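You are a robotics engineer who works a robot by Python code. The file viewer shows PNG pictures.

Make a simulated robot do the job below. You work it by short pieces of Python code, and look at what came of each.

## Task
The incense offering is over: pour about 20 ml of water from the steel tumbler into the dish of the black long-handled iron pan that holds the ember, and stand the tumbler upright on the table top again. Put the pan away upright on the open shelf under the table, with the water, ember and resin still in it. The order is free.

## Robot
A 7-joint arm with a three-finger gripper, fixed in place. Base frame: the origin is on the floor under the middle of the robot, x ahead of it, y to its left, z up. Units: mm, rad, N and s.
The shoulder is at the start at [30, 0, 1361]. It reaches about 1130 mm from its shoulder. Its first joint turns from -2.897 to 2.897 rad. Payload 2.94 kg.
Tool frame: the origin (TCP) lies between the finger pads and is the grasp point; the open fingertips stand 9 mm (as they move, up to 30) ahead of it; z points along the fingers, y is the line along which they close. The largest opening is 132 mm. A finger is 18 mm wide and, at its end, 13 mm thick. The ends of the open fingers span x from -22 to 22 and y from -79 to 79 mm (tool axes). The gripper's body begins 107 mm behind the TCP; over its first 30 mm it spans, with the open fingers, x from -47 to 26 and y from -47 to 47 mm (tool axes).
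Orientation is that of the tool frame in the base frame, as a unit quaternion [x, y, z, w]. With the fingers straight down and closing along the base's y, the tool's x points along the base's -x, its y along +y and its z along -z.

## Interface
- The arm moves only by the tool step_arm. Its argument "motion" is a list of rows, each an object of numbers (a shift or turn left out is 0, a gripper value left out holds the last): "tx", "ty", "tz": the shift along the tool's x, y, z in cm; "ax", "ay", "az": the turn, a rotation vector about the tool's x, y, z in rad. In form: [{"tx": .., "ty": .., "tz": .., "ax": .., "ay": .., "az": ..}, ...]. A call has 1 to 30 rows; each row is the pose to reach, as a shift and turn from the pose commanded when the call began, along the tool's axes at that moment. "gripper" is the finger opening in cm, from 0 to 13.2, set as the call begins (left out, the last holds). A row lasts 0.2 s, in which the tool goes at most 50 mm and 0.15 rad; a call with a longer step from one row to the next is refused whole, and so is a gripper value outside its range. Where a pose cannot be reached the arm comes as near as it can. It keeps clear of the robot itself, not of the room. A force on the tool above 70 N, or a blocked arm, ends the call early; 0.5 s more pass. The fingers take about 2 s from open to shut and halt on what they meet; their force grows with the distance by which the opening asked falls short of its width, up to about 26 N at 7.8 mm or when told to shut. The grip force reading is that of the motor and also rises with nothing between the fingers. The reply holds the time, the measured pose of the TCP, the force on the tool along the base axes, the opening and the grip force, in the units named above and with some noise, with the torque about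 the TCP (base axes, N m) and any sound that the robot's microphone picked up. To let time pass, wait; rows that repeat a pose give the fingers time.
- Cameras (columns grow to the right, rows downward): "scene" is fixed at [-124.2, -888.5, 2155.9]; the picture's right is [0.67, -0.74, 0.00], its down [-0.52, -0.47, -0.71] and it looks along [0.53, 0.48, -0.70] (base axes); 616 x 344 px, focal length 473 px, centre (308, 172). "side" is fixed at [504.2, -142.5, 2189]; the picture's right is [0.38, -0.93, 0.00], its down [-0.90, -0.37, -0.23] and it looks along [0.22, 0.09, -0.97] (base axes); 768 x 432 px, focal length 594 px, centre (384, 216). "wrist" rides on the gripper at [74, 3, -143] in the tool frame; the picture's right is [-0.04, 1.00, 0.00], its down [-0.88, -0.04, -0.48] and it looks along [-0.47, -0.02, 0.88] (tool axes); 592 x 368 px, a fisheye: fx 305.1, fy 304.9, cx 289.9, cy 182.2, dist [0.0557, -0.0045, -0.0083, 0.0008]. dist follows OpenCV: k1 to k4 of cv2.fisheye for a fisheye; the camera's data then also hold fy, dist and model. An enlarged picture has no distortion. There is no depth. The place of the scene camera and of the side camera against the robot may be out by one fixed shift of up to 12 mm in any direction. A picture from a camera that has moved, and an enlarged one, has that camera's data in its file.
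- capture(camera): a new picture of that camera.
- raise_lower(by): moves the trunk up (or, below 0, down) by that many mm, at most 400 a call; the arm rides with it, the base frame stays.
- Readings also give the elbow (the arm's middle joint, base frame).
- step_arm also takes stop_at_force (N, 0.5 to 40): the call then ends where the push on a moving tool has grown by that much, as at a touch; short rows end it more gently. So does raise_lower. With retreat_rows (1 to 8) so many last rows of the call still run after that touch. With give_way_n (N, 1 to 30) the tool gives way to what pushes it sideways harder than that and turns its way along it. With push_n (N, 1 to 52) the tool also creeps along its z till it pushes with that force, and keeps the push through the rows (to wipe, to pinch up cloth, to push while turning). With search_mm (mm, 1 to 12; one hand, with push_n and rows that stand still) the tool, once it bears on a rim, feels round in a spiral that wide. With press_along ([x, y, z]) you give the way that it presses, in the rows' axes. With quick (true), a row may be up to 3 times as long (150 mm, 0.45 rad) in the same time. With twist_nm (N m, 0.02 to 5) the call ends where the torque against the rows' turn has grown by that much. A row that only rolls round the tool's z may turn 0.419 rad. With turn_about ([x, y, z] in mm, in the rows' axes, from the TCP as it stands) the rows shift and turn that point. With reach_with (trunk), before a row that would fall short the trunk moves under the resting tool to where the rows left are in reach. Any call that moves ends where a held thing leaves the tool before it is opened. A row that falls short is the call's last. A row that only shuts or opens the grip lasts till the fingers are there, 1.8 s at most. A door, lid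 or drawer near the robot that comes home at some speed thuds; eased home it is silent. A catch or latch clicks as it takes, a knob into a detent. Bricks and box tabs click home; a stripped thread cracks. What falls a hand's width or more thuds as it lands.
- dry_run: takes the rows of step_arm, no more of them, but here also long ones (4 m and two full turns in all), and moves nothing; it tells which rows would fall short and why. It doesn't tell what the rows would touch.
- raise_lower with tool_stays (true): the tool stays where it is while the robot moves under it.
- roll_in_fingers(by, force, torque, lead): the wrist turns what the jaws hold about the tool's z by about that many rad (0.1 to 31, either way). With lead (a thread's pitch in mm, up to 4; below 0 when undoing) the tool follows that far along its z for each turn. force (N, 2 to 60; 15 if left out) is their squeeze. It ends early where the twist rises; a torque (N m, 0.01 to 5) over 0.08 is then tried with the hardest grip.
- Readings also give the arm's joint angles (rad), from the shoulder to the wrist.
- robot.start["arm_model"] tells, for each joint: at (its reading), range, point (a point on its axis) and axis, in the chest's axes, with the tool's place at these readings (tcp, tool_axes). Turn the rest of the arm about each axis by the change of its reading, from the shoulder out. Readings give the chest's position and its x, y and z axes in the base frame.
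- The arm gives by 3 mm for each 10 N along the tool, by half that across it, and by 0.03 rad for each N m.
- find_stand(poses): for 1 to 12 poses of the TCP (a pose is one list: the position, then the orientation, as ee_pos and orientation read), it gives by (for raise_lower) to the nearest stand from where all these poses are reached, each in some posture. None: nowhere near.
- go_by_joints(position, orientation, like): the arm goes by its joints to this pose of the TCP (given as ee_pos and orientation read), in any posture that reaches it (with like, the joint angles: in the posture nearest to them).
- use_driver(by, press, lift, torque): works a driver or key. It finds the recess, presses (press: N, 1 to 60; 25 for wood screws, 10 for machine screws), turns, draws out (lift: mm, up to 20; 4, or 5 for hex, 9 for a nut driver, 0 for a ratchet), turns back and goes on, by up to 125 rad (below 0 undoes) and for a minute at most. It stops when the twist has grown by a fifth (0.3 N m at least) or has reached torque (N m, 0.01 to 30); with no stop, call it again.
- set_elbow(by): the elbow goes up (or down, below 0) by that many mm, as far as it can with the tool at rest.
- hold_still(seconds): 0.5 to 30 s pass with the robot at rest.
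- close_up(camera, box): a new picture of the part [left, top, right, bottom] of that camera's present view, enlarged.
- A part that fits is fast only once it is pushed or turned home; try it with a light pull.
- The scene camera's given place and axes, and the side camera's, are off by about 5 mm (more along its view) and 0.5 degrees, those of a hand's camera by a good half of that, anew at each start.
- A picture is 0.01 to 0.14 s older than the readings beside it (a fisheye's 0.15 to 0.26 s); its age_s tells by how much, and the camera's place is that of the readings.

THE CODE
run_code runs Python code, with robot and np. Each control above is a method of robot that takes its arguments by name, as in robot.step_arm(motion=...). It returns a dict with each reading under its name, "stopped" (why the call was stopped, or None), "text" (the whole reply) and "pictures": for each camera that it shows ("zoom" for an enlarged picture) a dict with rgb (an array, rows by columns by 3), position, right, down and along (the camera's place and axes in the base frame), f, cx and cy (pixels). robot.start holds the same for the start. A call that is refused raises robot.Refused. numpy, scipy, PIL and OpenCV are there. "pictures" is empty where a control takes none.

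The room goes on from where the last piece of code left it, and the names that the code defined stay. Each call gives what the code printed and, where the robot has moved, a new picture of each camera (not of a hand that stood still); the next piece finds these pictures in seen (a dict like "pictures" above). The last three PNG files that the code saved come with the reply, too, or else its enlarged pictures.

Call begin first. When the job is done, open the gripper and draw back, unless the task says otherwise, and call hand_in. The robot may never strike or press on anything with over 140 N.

Request:
begin()

```text
The code runs in /workdir/runs/start0.
clock: 0.0
ee_pos: [595.4, 231.3, 1288.6]
orientation: [0.0, 1.0, -0.001, 0.0]
contact_force: [0.3, -0.2, -0.3]
torque: [0.04, 0.02, 0.02]
opening: 131.8
grip_force: 0.0
joint angles: [-0.389, 0.265, 0.374, 1.452, 0.0, 1.045, 0.389]
elbow: [238.9, 83.4, 1733.7]
trunk travel left (down, up): [-425.0, 115.0]
chest position: [5.9, 4.1, 1360.3]
chest axes: [[1.0, 0.0, -0.0046], [0.0, 1.0, -0.0026], [0.0046, 0.0026, 1.0]]
at 0 s; pictures: scene, wrist, side
```

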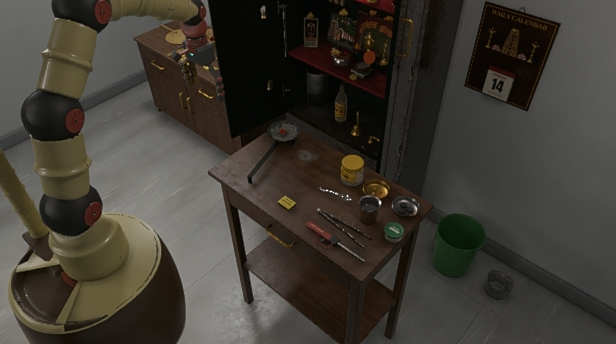

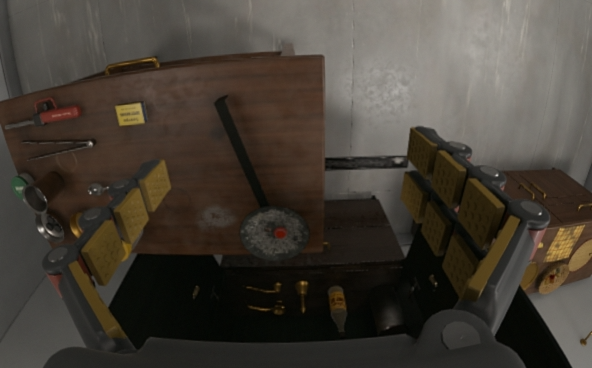

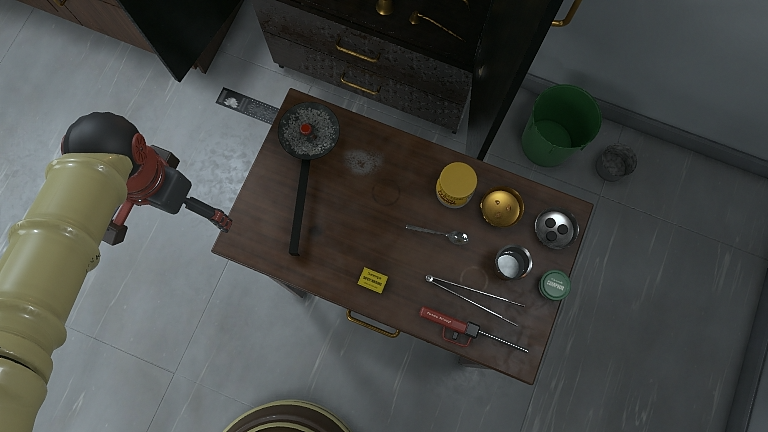

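```python
print(robot.start.keys())
print(robot.start['arm_model'])
for k,v in robot.start['pictures'].items():
    print(k,{a:b for a,b in v.items() if a!='rgb'})
from PIL import Image
def sv(r,name,cam='zoom'):
    Image.fromarray(r['pictures'][cam]['rgb']).save(name)
z1=robot.close_up(camera='side',box=[230,85,400,275]); sv(z1,'a1.png')
z2=robot.close_up(camera='side',box=[450,200,590,320]); sv(z2,'a2.png')
z3=robot.close_up(camera='scene',box=[195,110,445,344]); sv(z3,'a3.png')
print({a:b for a,b in z1['pictures']['zoom'].items() if a!='rgb'}, z1['pictures']['zoom']['rgb'].shape)
```

```text
dict_keys(['stopped', 'text', 'clock', 'ee_pos', 'orientation', 'contact_force', 'torque', 'opening', 'grip_force', 'joint angles', 'elbow', 'trunk travel left (down, up)', 'chest position', 'chest axes', 'pictures', 'arm_model'])
{'at': [-0.38834, 0.26564, 0.37385, 1.45299, -0.00035, 1.0451, 0.38903], 'range': [[-2.86234, 2.86234], [-1.46608, 2.05949], [-0.45379, 1.65806], [0.03491, 2.56563], [-2.86234, 2.86234], [-2.00713, 2.00713], [-3.00197, 3.00197]], 'point': [[24.5, -3.1, -176.8], [23.7, -3.6, 1.2], [77.0, 18.1, 217.3], [230.7, 80.8, 372.7], [356.0, 132.1, 343.7], [581.9, 224.6, 205.1], [582.5, 224.9, 135.1]], 'axis': [[0.0046, 0.0026, -1.0], [-0.3787, 0.9255, 0.0007], [-0.3787, 0.9255, 0.0007], [-0.3787, 0.9255, 0.0007], [0.8047, 0.3296, -0.4937], [-0.3788, 0.9255, 0.0004], [0.0085, 0.0039, -1.0]], 'slides': [False, False, False, False, False, False, False], 'tcp': [584.2, 225.7, -62.9], 'tool_axes': [[-1.0, 0.0005, -0.0085], [0.0004, 1.0, 0.0039], [0.0085, 0.0039, -1.0]]}
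scene {'position': array([-124.2, -888.5, 2155.9]), 'right': array([ 0.6686, -0.7436,  0.    ]), 'down': array([-0.5204, -0.4679, -0.7143]), 'along': array([ 0.5311,  0.4776, -0.6999]), 'f': 472.6, 'cx': 308.0, 'cy': 172.0, 'age_s': 0.026}
wrist {'position': array([ 522.1,  236.3, 1432.1]), 'right': array([ 0.0437,  0.999 , -0.0027]), 'down': array([ 0.8793, -0.0372,  0.4747]), 'along': array([ 0.4742, -0.0231, -0.8801]), 'f': 305.1, 'cx': 289.9, 'cy': 182.2, 'fy': 304.9, 'dist': array([ 0.0557, -0.0045, -0.0083,  0.0008]), 'model': 'fisheye', 'age_s': 0.193}
side {'position': array([ 504.2, -142.5, 2189. ]), 'right': array([ 0.3787, -0.9255,  0.    ]), 'down': array([-0.8997, -0.3681, -0.2345]), 'along': array([ 0.217 ,  0.0888, -0.9721]), 'f': 593.5, 'cx': 384.0, 'cy': 216.0, 'age_s': 0.039}
{'position': array([ 504.2, -142.5, 2189. ]), 'right': array([ 0.3787, -0.9255,  0.    ]), 'down': array([-0.8997, -0.3681, -0.2345]), 'along': array([ 0.217 ,  0.0888, -0.9721]), 'f': 1349.3, 'cx': 540.9, 'cy': 297.9, 'age_s': 0.039} (432, 768, 3)
at 0 s; pictures: a1.png, a2.png, a3.png
```

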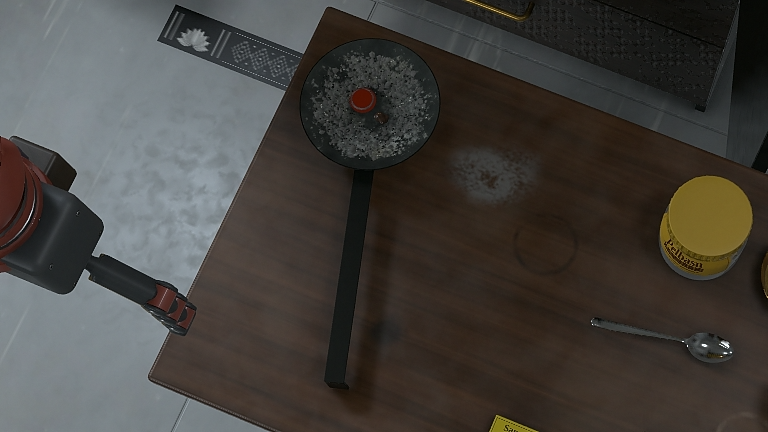

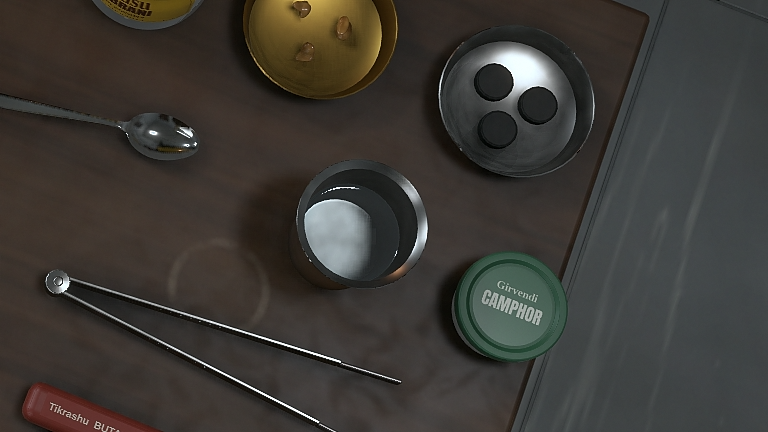

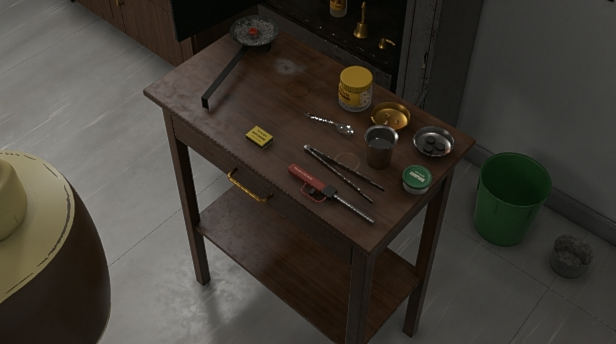

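```python
z4=robot.close_up(camera='scene',box=[225,113,325,193]); sv(z4,'a1.png')
z5=robot.close_up(camera='scene',box=[340,180,420,240]); sv(z5,'a2.png')
z6=robot.close_up(camera='wrist',box=[190,80,350,270]); sv(z6,'a3.png')
for z in (z4,z5,z6): print({a:b for a,b in z['pictures']['zoom'].items() if a!='rgb'}, z['pictures']['zoom']['rgb'].shape)
```

```text
{'position': array([-124.2, -888.5, 2155.9]), 'right': array([ 0.6686, -0.7436,  0.    ]), 'down': array([-0.5204, -0.4679, -0.7143]), 'along': array([ 0.5311,  0.4776, -0.6999]), 'f': 2032.0, 'cx': 449.9, 'cy': 253.7, 'age_s': 0.026} (344, 616, 3)
{'position': array([-124.2, -888.5, 2155.9]), 'right': array([ 0.6686, -0.7436,  0.    ]), 'down': array([-0.5204, -0.4679, -0.7143]), 'along': array([ 0.5311,  0.4776, -0.6999]), 'f': 2709.4, 'cx': -104.8, 'cy': -45.9, 'age_s': 0.026} (344, 616, 3)
{'position': array([ 522.1,  236.3, 1432.1]), 'right': array([ 0.0437,  0.999 , -0.0027]), 'down': array([ 0.8793, -0.0372,  0.4747]), 'along': array([ 0.4742, -0.0231, -0.8801]), 'f': 894.7, 'cx': 359.9, 'cy': 319.6, 'age_s': 0.193} (592, 592, 3)
at 0 s; pictures: a1.png, a2.png, a3.png
```

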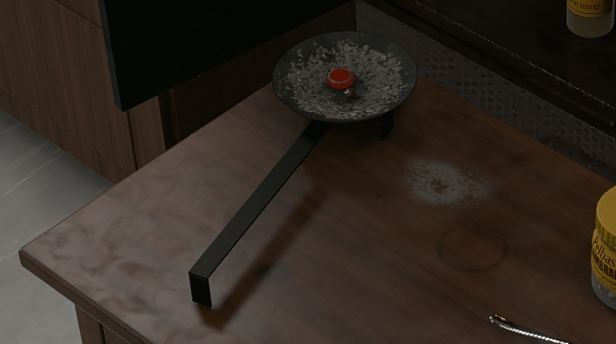

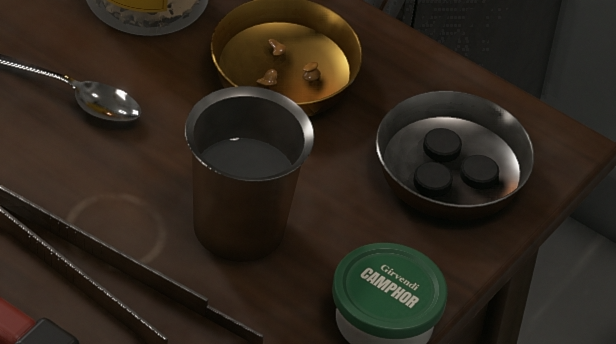

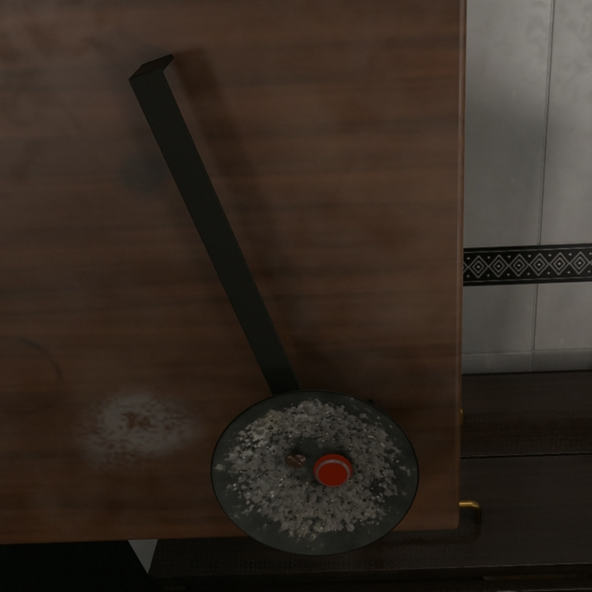

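```python
import cv2
from scipy.spatial.transform import Rotation as Rot
def ray(c,u,v):
    if c.get('model')=='fisheye':
        K=np.array([[c['f'],0,c['cx']],[0,c['fy'],c['cy']],[0,0,1.]])
        p=cv2.fisheye.undistortPoints(np.array([[[u,v]]],float),K,np.array(c['dist'],float))[0,0]
    else:
        p=[(u-c['cx'])/c['f'],(v-c['cy'])/c['f']]
    d=np.array(c['right'])*p[0]+np.array(c['down'])*p[1]+np.array(c['along'])
    return np.array(c['position'],float),d/np.linalg.norm(d)
def tri(*obs):
    A=np.zeros((3,3));b=np.zeros(3);rs=[ray(*o) for o in obs]
    for o,d in rs:
        M=np.eye(3)-np.outer(d,d);A+=M;b+=M@o
    p=np.linalg.solve(A,b)
    return p.round(1),[round(float(np.linalg.norm(np.cross(p-o,d))),1) for o,d in rs]
def onz(c,u,v,z):
    o,d=ray(c,u,v);return (o+d*(z-o[2])/d[2]).round(1)
def proj(c,P):
    P=np.atleast_2d(np.array(P,float))-c['position']
    X=np.stack([P@c['right'],P@c['down'],P@c['along']],1)
    if c.get('model')=='fisheye':
        K=np.array([[c['f'],0,c['cx']],[0,c['fy'],c['cy']],[0,0,1.]])
        return cv2.fisheye.projectPoints(X[None],np.zeros(3),np.zeros(3),K,np.array(c['dist'],float))[0][0]
    return np.stack([X[:,0]/X[:,2]*c['f']+c['cx'],X[:,1]/X[:,2]*c['f']+c['cy']],1)
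Z=lambda z:z['pictures']['zoom']
S0=robot.start['pictures']
print('ember',tri((Z(z1),363,100),(Z(z4),341,76),(Z(z6),333,473)))
print('dish c',tri((Z(z1),370,104),(Z(z4),345,77),(Z(z6),315,471)))
print('handle end top',tri((Z(z1),335,383),(Z(z4),199,275),(Z(z6),146,74)))
print('handle foot',tri((Z(z1),339,388),(Z(z4),202,304),(Z(z6),157,58)))
print('table corner near-left',tri((Z(z1),149,377),(Z(z4),20,251),(S0['wrist'],324,56)))
print('table corner far-left',tri((Z(z1),328,7),(Z(z6),459,528)))
print('table corner far-right',tri((S0['side'],593,204),(S0['scene'],433,206)))
print('table corner near-right',tri((S0['side'],533,384),(S0['scene'],363,281)))
print('ash',tri((Z(z1),492,177),(Z(z4),440,184),(Z(z6),138,424)))
print('tumbler top',tri((Z(z2),363,224),(Z(z5),250,134)))
print('camphor top',tri((Z(z2),512,305),(Z(z5),390,286)))
print('ring',tri((Z(z2),218,290),(Z(z5),115,231)))
```

```text
ember (array([915.8, 201.8, 924.3]), [15.3, 11.9, 3.9])
dish c (array([910.6, 190.8, 931.4]), [15.1, 11.6, 4.3])
handle end top (array([641. , 110.5, 918.5]), [13.9, 15.0, 6.2])
handle foot (array([640.5, 110.8, 883.7]), [14.8, 15.3, 7.4])
table corner near-left (array([580.9, 293.5, 871.7]), [13.0, 18.3, 9.5])
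table corner far-left (array([991.9, 292.5, 905.5]), [2.6, 2.6])
table corner far-right (array([1013.5, -461.5,  871.1]), [8.6, 8.6])
table corner near-right (array([ 585.9, -463.5,  881.1]), [12.7, 12.7])
ash (array([898.9,  57.8, 883.7]), [13.9, 10.5, 4.5])
tumbler top (array([ 796.8, -326.4,  964.9]), [10.7, 10.7])
camphor top (array([ 796.8, -433.2,  911.9]), [11.0, 11.0])
ring (array([ 745.4, -270.8,  877.9]), [12.1, 12.1])
at 0 s; pictures: none, as the robot has not moved
```

```python
z7=robot.close_up(camera='scene',box=[200,170,420,344]); 
im=Z(z7)['rgb'].astype(float); 
def brighten(rgb,g=0.6): return (255*(rgb/255.)**g).astype(np.uint8)
Image.fromarray(brighten(Z(z7)['rgb'])).resize((1232,688),Image.LANCZOS).save('a1.png')
Image.fromarray(brighten(S0['scene']['rgb'])).resize((1232,688),Image.LANCZOS).save('a2.png')
Image.fromarray(brighten(S0['side']['rgb'])).resize((1536,864),Image.LANCZOS).save('a3.png')
print({a:b for a,b in Z(z7).items() if a!='rgb'})
```

```text
{'position': array([-124.2, -888.5, 2155.9]), 'right': array([ 0.6686, -0.7436,  0.    ]), 'down': array([-0.5204, -0.4679, -0.7143]), 'along': array([ 0.5311,  0.4776, -0.6999]), 'f': 934.3, 'cx': 304.0, 'cy': 4.0, 'age_s': 0.026}
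at 0 s; pictures: a1.png, a2.png, a3.png
```

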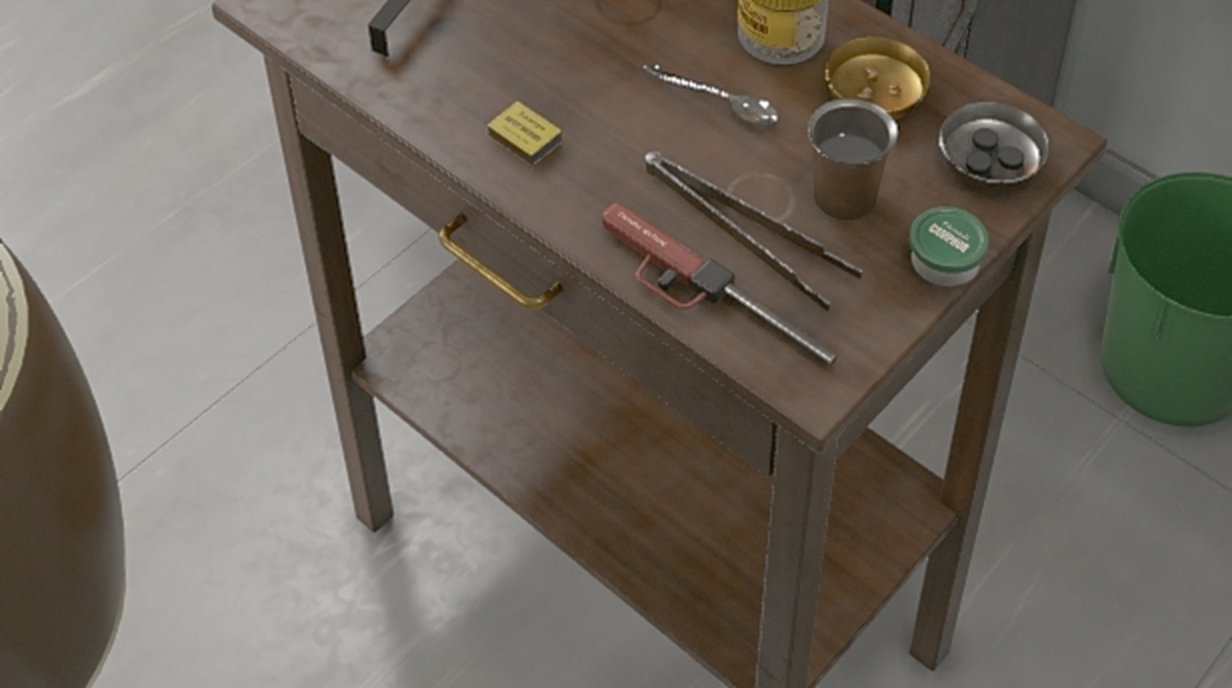

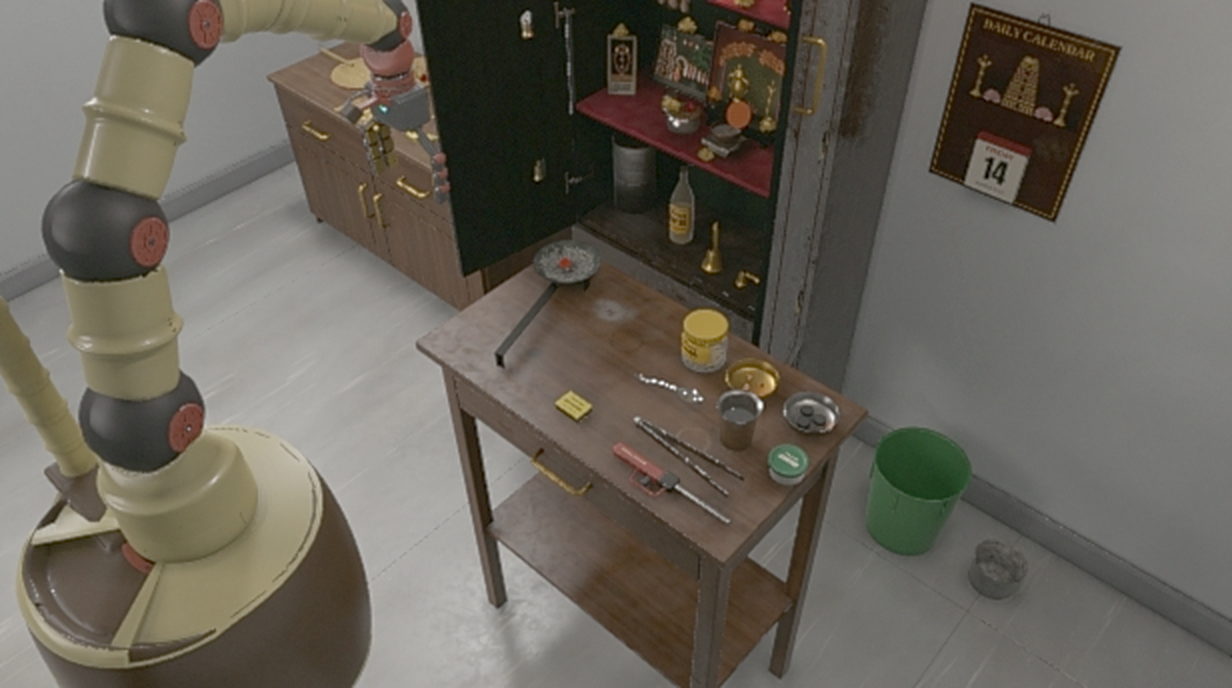

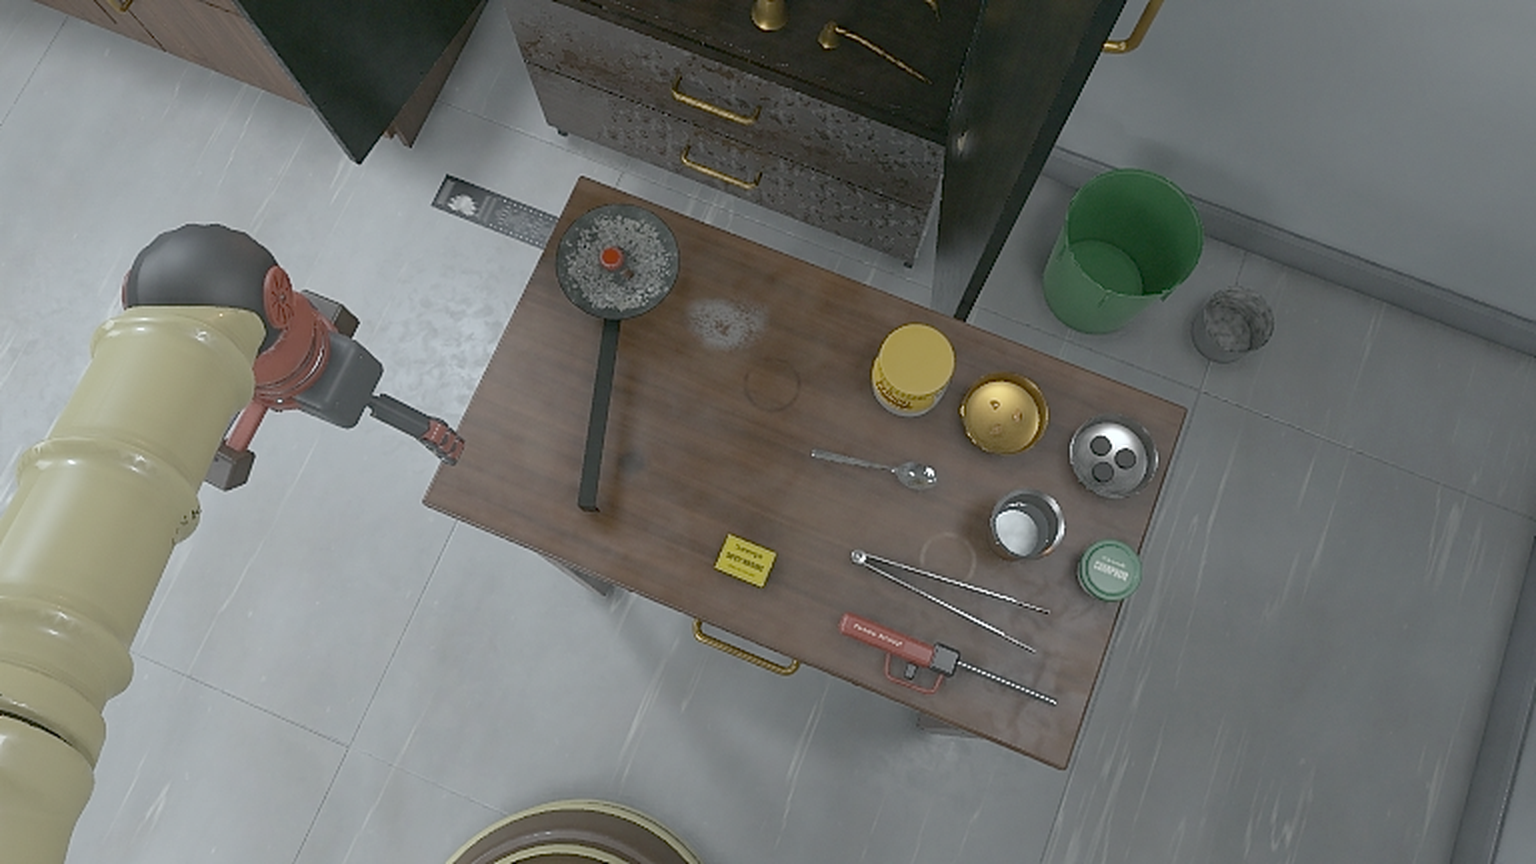

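```python
def onx(c,u,v,x):
    o,d=ray(c,u,v);return (o+d*(x-o[0])/d[0]).round(1)
def ony(c,u,v,y):
    o,d=ray(c,u,v);return (o+d*(y-o[1])/d[1]).round(1)
c=Z(z7)
f=onz(c,375/2,530/2,0);print('foot',f)
print('foot far right',onz(c,933/2,670/2,0))
print('shelf NL',onx(c,353/2,375/2,f[0]))
print('drawer bottom',onx(c,300/2,135/2,f[0]),onx(c,772/2,475/2,f[0]))
print('table top',onx(c,215/2,8/2,f[0]-20),onx(c,820/2,440/2,f[0]-20))
print('handle',onx(c,445/2,237/2,f[0]-35),onx(c,533/2,303/2,f[0]-35))
print('door L corner',tri((S0['side'],180,81),(S0['scene'],232,137)))
print('door R bottom', onz(S0['side'],480,160,700), onz(S0['side'],480,160,600))
print('base front', [onz(S0['side'],290,400,z) for z in (300,500,700)])

from scipy.spatial.transform import Slerp
last=robot.start
def st(r=None):
    r=r or last
    return np.array(r['ee_pos'],float),Rot.from_quat(r['orientation'])
def rep(r):
    global last
    last=r
    print('t',r['clock'],'pos',r['ee_pos'],'q',r['orientation'],'F',r['contact_force'],'T',r['torque'],'open',r['opening'],'gf',r['grip_force'],'stop',r['stopped'])
    print('   J',r['joint angles'],'elbow',r['elbow'],'trunk',r['trunk travel left (down, up)'])
def row(p0,R0,p,R):
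    t=R0.inv().apply(np.array(p,float)-p0)/10; a=(R0.inv()*R).as_rotvec()
    return dict(tx=float(t[0]),ty=float(t[1]),tz=float(t[2]),ax=float(a[0]),ay=float(a[1]),az=float(a[2]))
def Rz_y(z,y):
    z=np.array(z,float);z/=np.linalg.norm(z);y=np.array(y,float);y-=z*(y@z);y/=np.linalg.norm(y)
    return Rot.from_matrix(np.stack([np.cross(y,z),y,z],1))
p0,R0=st()
print(robot.dry_run(motion=[row(p0,R0,[680,150,1150],R0)]))
```

```text
foot [600.5 165.2   0. ]
foot far right [ 923.3 -475.6    0. ]
shelf NL [600.5 157.1 352.6]
drawer bottom [600.5 179.9 749. ] [ 600.5 -422.8  771.2]
table top [580.5 255.7 892.8] [ 580.5 -475.7  903.3]
handle [565.5 -70.4 828. ] [ 565.5 -180.1  828. ]
door L corner (array([1055.7,  753.3,  488.3]), [17.1, 17.1])
door R bottom [1073.4 -183.5  700. ] [1111.6 -186.3  600. ]
base front [array([283.8,  76.7, 300. ]), array([307.1,  53.5, 500. ]), array([330.5,  30.3, 700. ])]
{'stopped': None, 'text': 'every row is in reach', 'every row is in reach': '', 'pictures': {}}
at 0 s; pictures: scene, wrist, side
```

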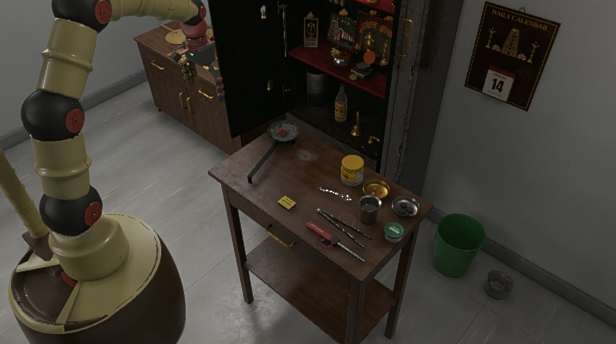

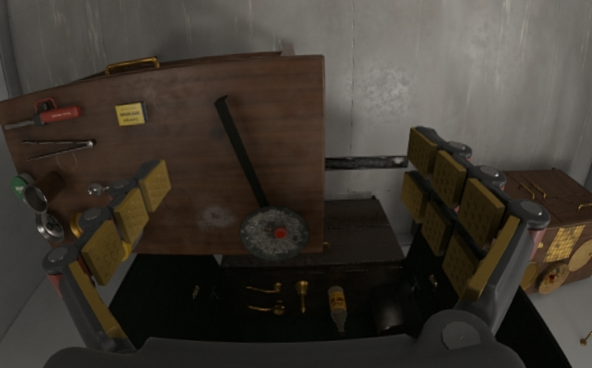

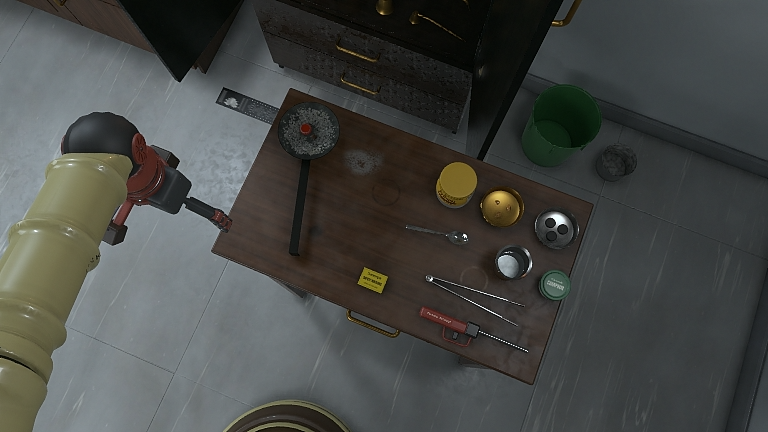

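```python
cmd=[p0.copy(),R0]   # tracked commanded pose
def sync():
    cmd[0],cmd[1]=st()
def smooth(s): return s*s*(3-2*s)
def run_poses(poses,**kw):
    """poses: list of (p,R), one per row"""
    r=None
    for i in range(0,len(poses),30):
        ch=poses[i:i+30]
        rows=[row(cmd[0],cmd[1],p,R) for p,R in ch]
        r=robot.step_arm(motion=rows,**kw)
        global last; last=r
        if r['stopped']:
            sync(); break
        cmd[0],cmd[1]=np.array(ch[-1][0],float),ch[-1][1]
        pm,Rm=st(r)
        if np.linalg.norm(pm-cmd[0])>12 or (Rm.inv()*cmd[1]).magnitude()>0.08:
            print('DEVIATION',pm-cmd[0],(Rm.inv()*cmd[1]).magnitude()); print(r['text']); sync(); break
    return r
def lin(pa,Ra,pb,Rb,v=30,w=0.1,ease=True,n=None):
    pa=np.array(pa,float);pb=np.array(pb,float)
    d=np.linalg.norm(pb-pa);rv=(Ra.inv()*Rb).as_rotvec();a=np.linalg.norm(rv)
    k=1.5 if ease else 1
    n=n or max(1,int(np.ceil(max(d*k/v,a*k/w))))
    out=[]
    for i in range(1,n+1):
        s=smooth(i/n) if ease else i/n
        out.append((pa+(pb-pa)*s,Ra*Rot.from_rotvec(rv*s)))
    return out
def move(p=None,R=None,v=40,w=0.12,ease=True,n=None,quiet=False,**kw):
    p=cmd[0] if p is None else np.array(p,float); R=cmd[1] if R is None else R
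    r=run_poses(lin(cmd[0],cmd[1],p,R,v,w,ease,n),**kw)
    if not quiet: rep(r)
    return r
def cap(cam='wrist'): return robot.capture(camera=cam)['pictures'][cam]
def zoom(box,cam='wrist'): return robot.close_up(camera=cam,box=[int(b) for b in box])['pictures']['zoom']
def save(c,name,g=0.7,s=1):
    im=Image.fromarray(brighten(c['rgb'],g))
    if s!=1: im=im.resize((int(im.width*s),int(im.height*s)),Image.LANCZOS)
    im.save(name)
Rdown=Rz_y([0,0,-1],[0,1,0])
r=move([780,150,1080],Rdown)
print(r['text'])
w1=cap(); save(w1,'a1.png',s=2)
print({a:b for a,b in w1.items() if a!='rgb'})
```

```text
t 3.5 pos [780.0, 149.4, 1082.4] q [0.0, 1.0, -0.001, -0.001] F [0.6, 0.0, 0.4] T [0.06, 0.01, 0.02] open 131.8 gf 0.1 stop None
   J [-0.197, 0.852, 0.33, 0.99, -0.002, 0.967, 0.199] elbow [409.1, 78.4, 1557.7] trunk [-425.0, 115.0]
clock: 3.5
ee_pos: [780.0, 149.4, 1082.4]
orientation: [0.0, 1.0, -0.001, -0.001]
contact_force: [0.6, 0.0, 0.4]
torque: [0.06, 0.01, 0.02]
opening: 131.8
grip_force: 0.1
joint angles: [-0.197, 0.852, 0.33, 0.99, -0.002, 0.967, 0.199]
elbow: [409.1, 78.4, 1557.7]
joints allow a turn about the tool's z of: [2.793, -3.142]
trunk travel left (down, up): [-425.0, 115.0]
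chest position: [9.6, 1.8, 1359.5]
chest axes: [[1.0, 0.0, -0.0065], [0.0, 1.0, -0.0021], [0.0065, 0.0021, 1.0]]
{'position': array([ 705.4,  153.5, 1224.2]), 'right': array([ 0.0437,  0.999 , -0.0032]), 'down': array([ 0.879 , -0.0369,  0.4754]), 'along': array([ 0.4748, -0.0235, -0.8798]), 'f': 305.1, 'cx': 289.9, 'cy': 182.2, 'fy': 304.9, 'dist': array([ 0.0557, -0.0045, -0.0083,  0.0008]), 'model': 'fisheye', 'age_s': 0.196}
at 3 s; pictures: scene, wrist, side, a1.png
```

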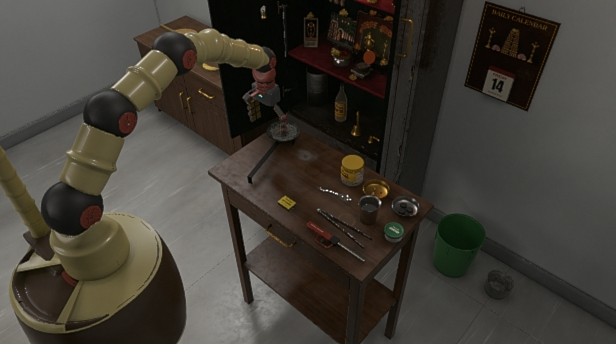

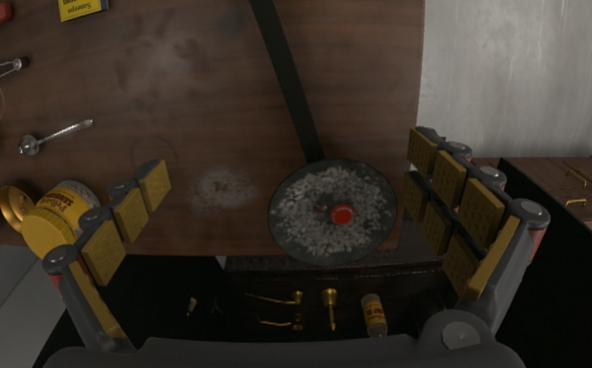

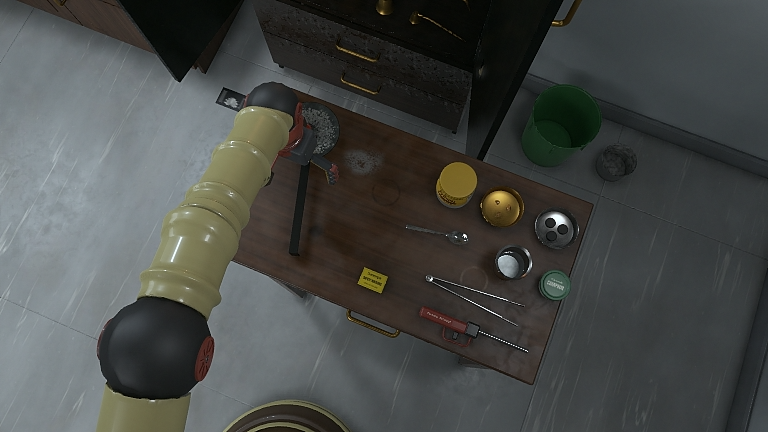

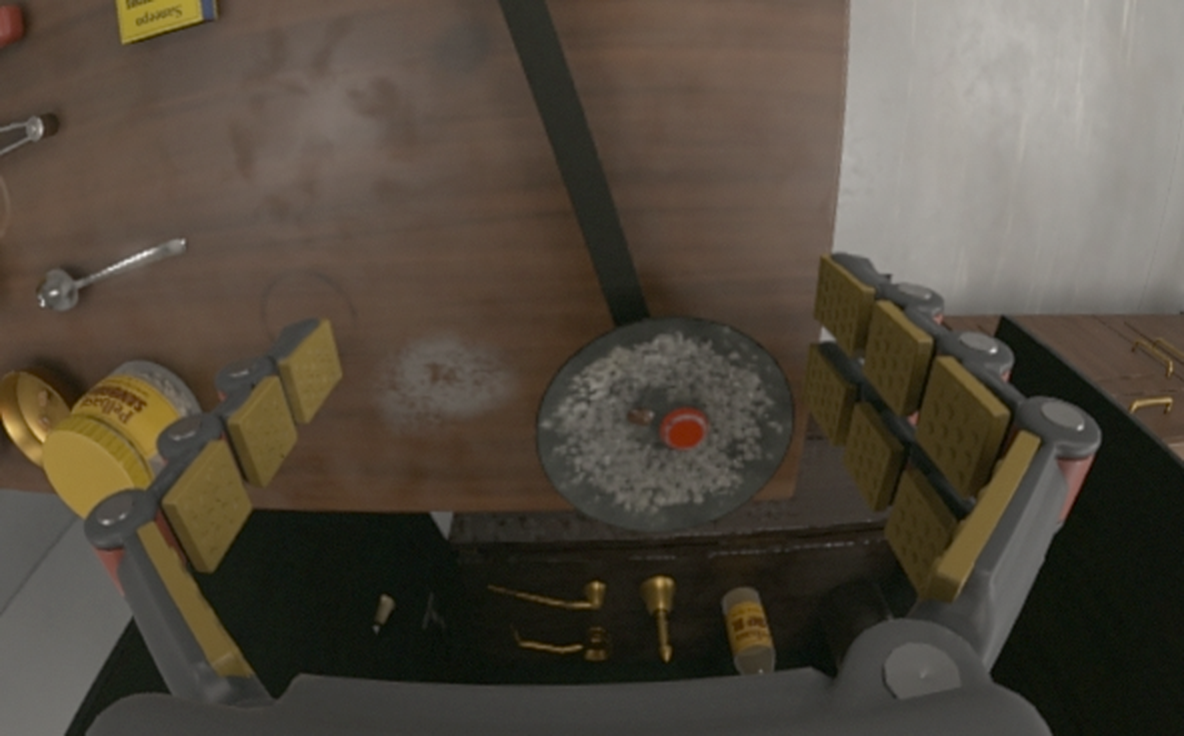

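```python
v1=zoom([250,140,410,280]); save(v1,'a1.png',s=1.5)
r=move([620,60,1060],Rdown)
w2=cap(); v2=zoom([250,40,450,300]); save(v2,'a2.png',s=1.5)
Rt=Rz_y([0.6,0.35,-0.72],[-0.5,0.86,0])
print(robot.dry_run(motion=[row(cmd[0],cmd[1],[700,0,1020],Rt)])['text'])
r=move([700,0,1020],Rt)
w3=cap(); save(w3,'a3.png',s=2)
```

```text
t 5.4 pos [619.4, 60.6, 1060.0] q [0.0, 1.0, -0.001, 0.0] F [0.4, 0.1, -0.4] T [0.01, 0.0, -0.02] open 131.8 gf 0.1 stop None
   J [-0.103, 0.449, 0.578, 1.489, -0.002, 0.621, 0.103] elbow [336.9, 31.9, 1644.7] trunk [-425.0, 115.0]
every row is in reach
t 8.6 pos [697.5, -2.1, 1022.7] q [-0.241, 0.895, 0.1, 0.361] F [0.0, 0.2, 0.0] T [0.01, -0.01, 0.01] open 131.8 gf 0.1 stop None
   J [0.19, 0.01, 1.559, 0.913, 1.517, 0.478, -2.066] elbow [249.8, -44.6, 1519.8] trunk [-425.0, 115.0]
at 9 s; pictures: scene, wrist, side, a1.png, a2.png, a3.png
```

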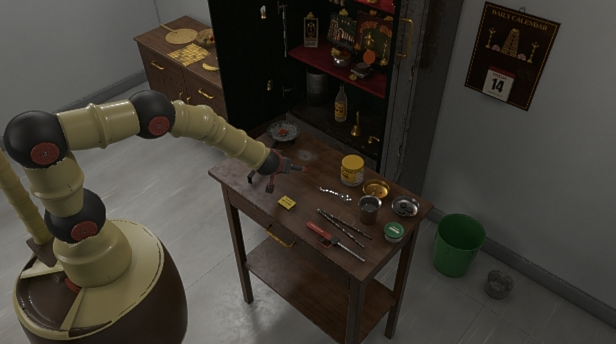

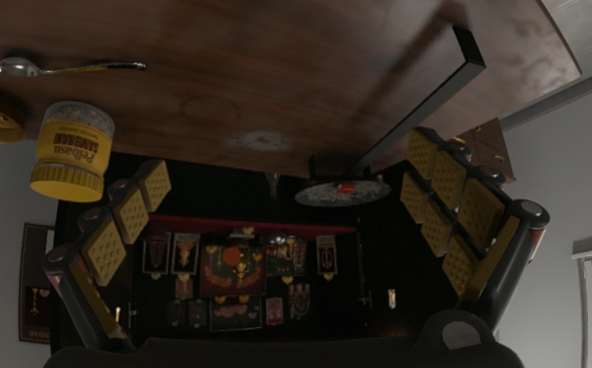

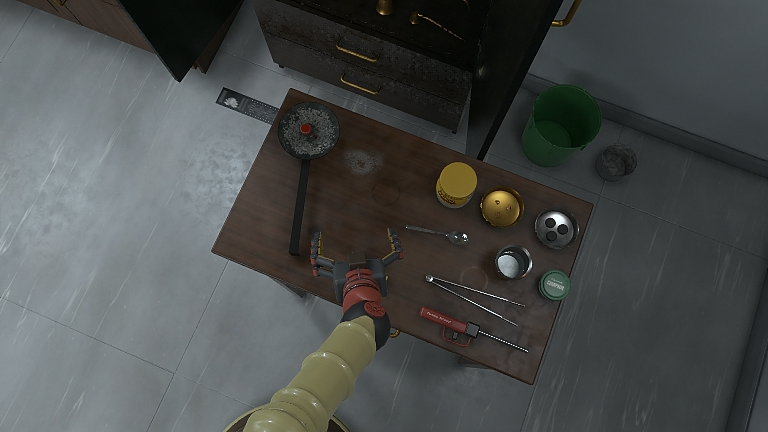

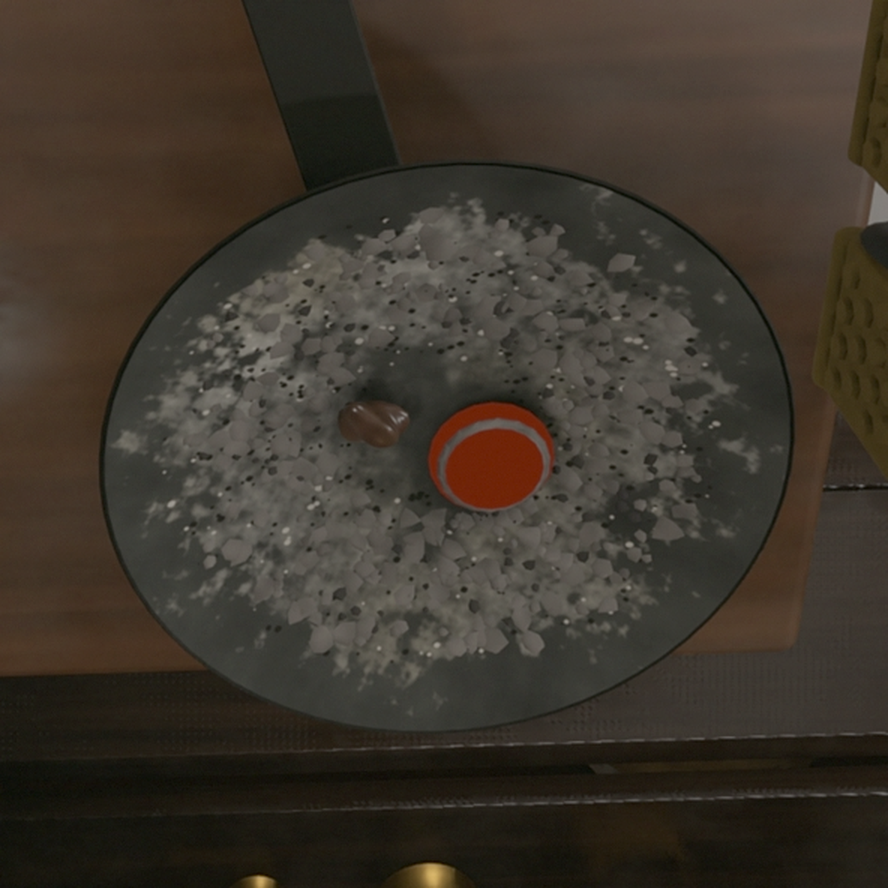

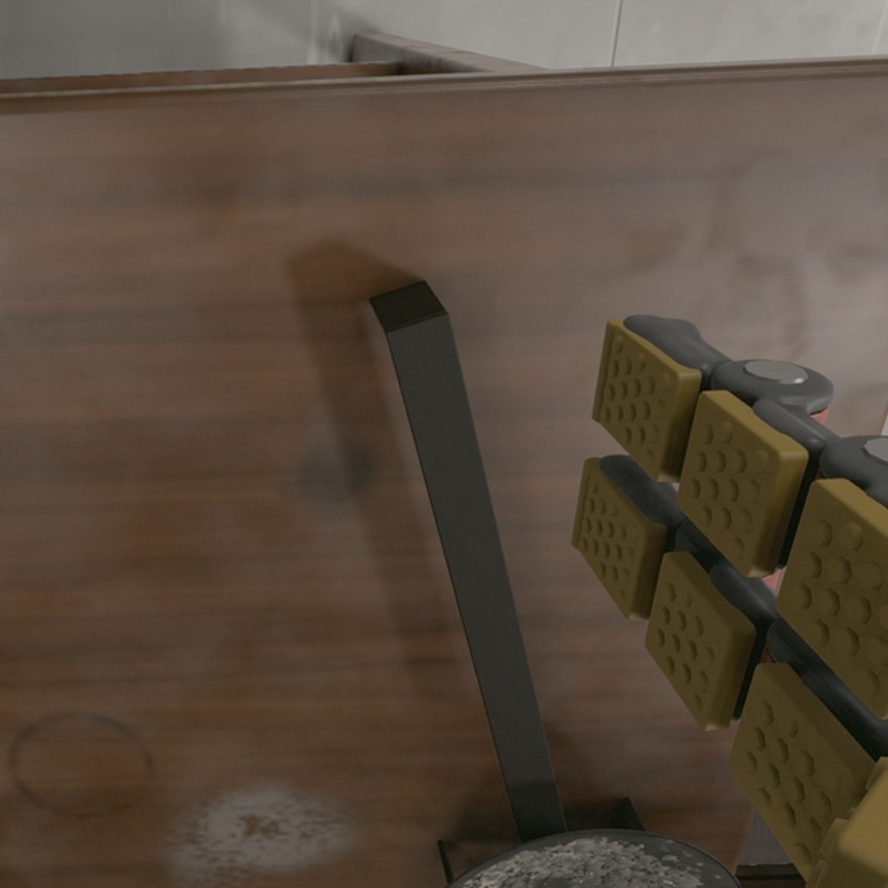

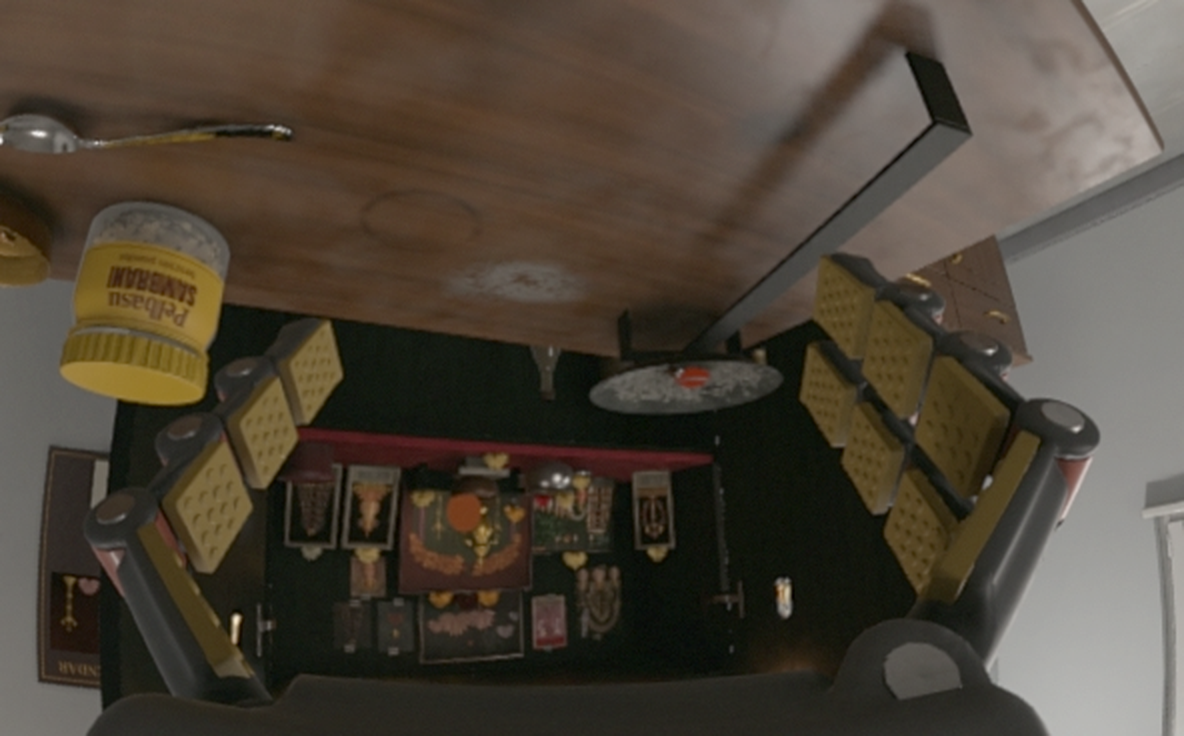

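```python
v3=zoom([285,140,405,220]); save(v3,'a1.png',g=0.5,s=1.5)
v4=zoom([400,10,510,120]); save(v4,'a2.png',g=0.5,s=1.5)
print(v3['rgb'].shape,v4['rgb'].shape,v1['rgb'].shape,v2['rgb'].shape)
```

```text
(592, 592, 3) (592, 592, 3) (592, 592, 3) (592, 592, 3)
at 9 s; pictures: a1.png, a2.png
```

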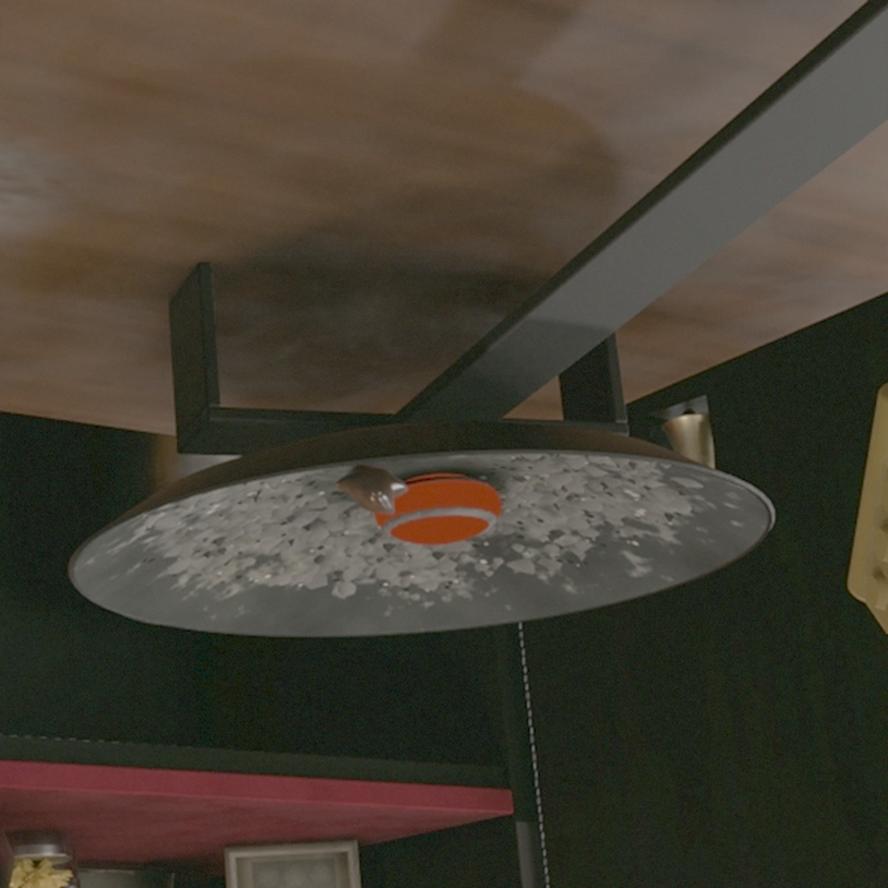

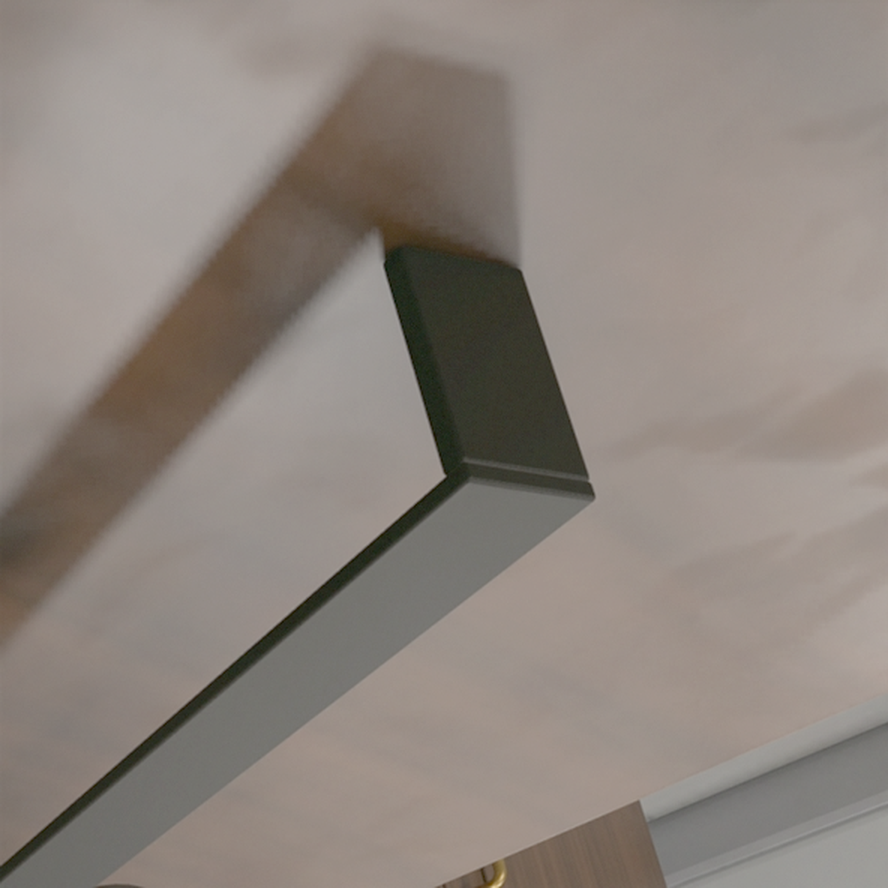

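```python
k=1/1.5
hR=tri((v2,387*k,334*k),(v4,470*k,478*k),(Z(z6),129,79));print('handle top R(-y)',hR)
hL=tri((v2,448*k,314*k),(v4,595*k,497*k),(Z(z6),161,69));print('handle top L(+y)',hL)
print('foot R',tri((v2,369*k,299*k),(v4,403*k,245*k)))
print('foot L',tri((v2,425*k,281*k),(v4,521*k,269*k),(Z(z6),173,54)))
print('ember top',tri((v1,494*k,467*k),(v3,440*k,528*k),(Z(z6),333,474)))
print('resin',tri((v1,373*k,423*k),(v3,372*k,488*k),(Z(z6),296,461)))
print('leg R near',tri((v2,441*k,840*k),(v3,205*k,262*k)))
print('leg L near',onz(v2,628*k,798*k,885))
print('ash',tri((v2,260*k,828*k),(w1,440/2,375/2),(w3,520/2,280/2),(Z(z6),138,424)))
from scipy.optimize import least_squares
def fitcircle(obs,x0):
    def res(x):
        out=[]
        th=np.linspace(0,2*np.pi,1440)
        C=np.stack([x[0]+x[3]*np.cos(th),x[1]+x[3]*np.sin(th),x[2]+0*th],1)
        for c,pts in obs:
            P=proj(c,C); dist=np.linalg.norm(x[:3]-c['position'])
            for p in pts:
                d=np.linalg.norm(P-p,axis=1);i=int(np.argmin(d)); i=min(max(i,1),len(th)-2)
                t=P[i+1]-P[i-1];t/=np.linalg.norm(t); e=p-P[i]
                out.append((e[0]*t[1]-e[1]*t[0])*dist/c['f'])
        return np.array(out)
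    s=least_squares(res,x0,diff_step=1e-4);return s.x.round(1),np.abs(s.fun).max().round(1)
o1=(v1,np.array([[99,470],[470,161],[794,420],[430,732],[190,270],[700,232],[690,640],[200,662]])*k)
o3=(v3,np.array([[68,570],[320,637],[775,518],[540,451],[600,602],[200,490]])*k)
o6=(Z(z6),np.array([[211,467],[315,389],[419,472],[318,555]]))
print(fitcircle([o1,o3,o6],np.array([910,195,930,65.])))
```

```text
handle top R(-y) (array([632.2, 105.7, 945.7]), [0.7, 0.3, 0.7])
handle top L(+y) (array([627.4, 123.5, 945.1]), [0.3, 0.2, 0.4])
foot R (array([632.3, 105.5, 910.4]), [0.3, 0.3])
foot L (array([627.2, 123.4, 909.9]), [0.4, 0.3, 0.6])
ember top (array([894.1, 201.1, 957. ]), [0.4, 0.3, 0.3])
resin (array([884.4, 176.8, 954.1]), [0.2, 0.2, 0.1])
leg R near (array([892.2, 146.4, 908.9]), [0.0, 0.0])
leg L near [894.8 242.2 885. ]
ash (array([881. ,  61.1, 908.3]), [1.3, 1.5, 1.0, 0.8])
(array([889.9, 190. , 965.2,  68.3]), np.float64(0.8))
at 9 s; pictures: none, as the robot has not moved
```

```python
TZ=909.5
r=move([700,0,1130],Rdown)
r=move([830,-320,1110],Rdown)
w4=cap(); 
pp=proj(w4,[780,-326,980])[0];print(pp)
t1=zoom([pp[0]-65,max(0,pp[1]-65),pp[0]+65,max(0,pp[1]-65)+130]); save(t1,'a1.png',s=1.5)
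r=move([700,-320,1080],Rdown)
w5=cap(); 
pp=proj(w5,[780,-326,965])[0];print(pp)
t2=zoom([pp[0]-70,pp[1]-70,pp[0]+70,pp[1]+70]); save(t2,'a2.png',s=1.5)
save(w5,'a3.png',s=2)
```

```text
t 11.4 pos [698.7, 1.7, 1131.6] q [0.002, 1.0, -0.001, 0.001] F [-0.4, -1.2, 0.3] T [-0.03, 0.06, 0.0] open 131.8 gf 0.1 stop None
   J [0.0, 0.552, 0.365, 1.363, 0.002, 0.853, 0.003] elbow [346.8, -0.2, 1644.0] trunk [-401.0, 139.0]
t 14.4 pos [833.0, -321.1, 1110.7] q [0.001, 1.0, 0.002, 0.001] F [0.1, 0.0, 0.7] T [0.03, 0.01, -0.01] open 131.8 gf 0.1 stop None
   J [0.384, 1.3, -0.012, 0.489, 0.003, 1.358, -0.382] elbow [439.9, -164.4, 1430.6] trunk [-413.0, 127.0]
[282.96382753  55.0731869 ]
t 16.7 pos [696.8, -320.8, 1083.5] q [0.001, 1.0, 0.002, 0.0] F [0.5, 0.1, 0.7] T [-0.03, -0.03, 0.01] open 131.8 gf 0.1 stop None
   J [0.452, 0.785, 0.325, 1.103, 0.005, 0.927, -0.452] elbow [368.2, -164.4, 1568.7] trunk [-413.0, 127.0]
[288.94111883 197.07183629]
at 17 s; pictures: scene, wrist, side, a1.png, a2.png, a3.png
```

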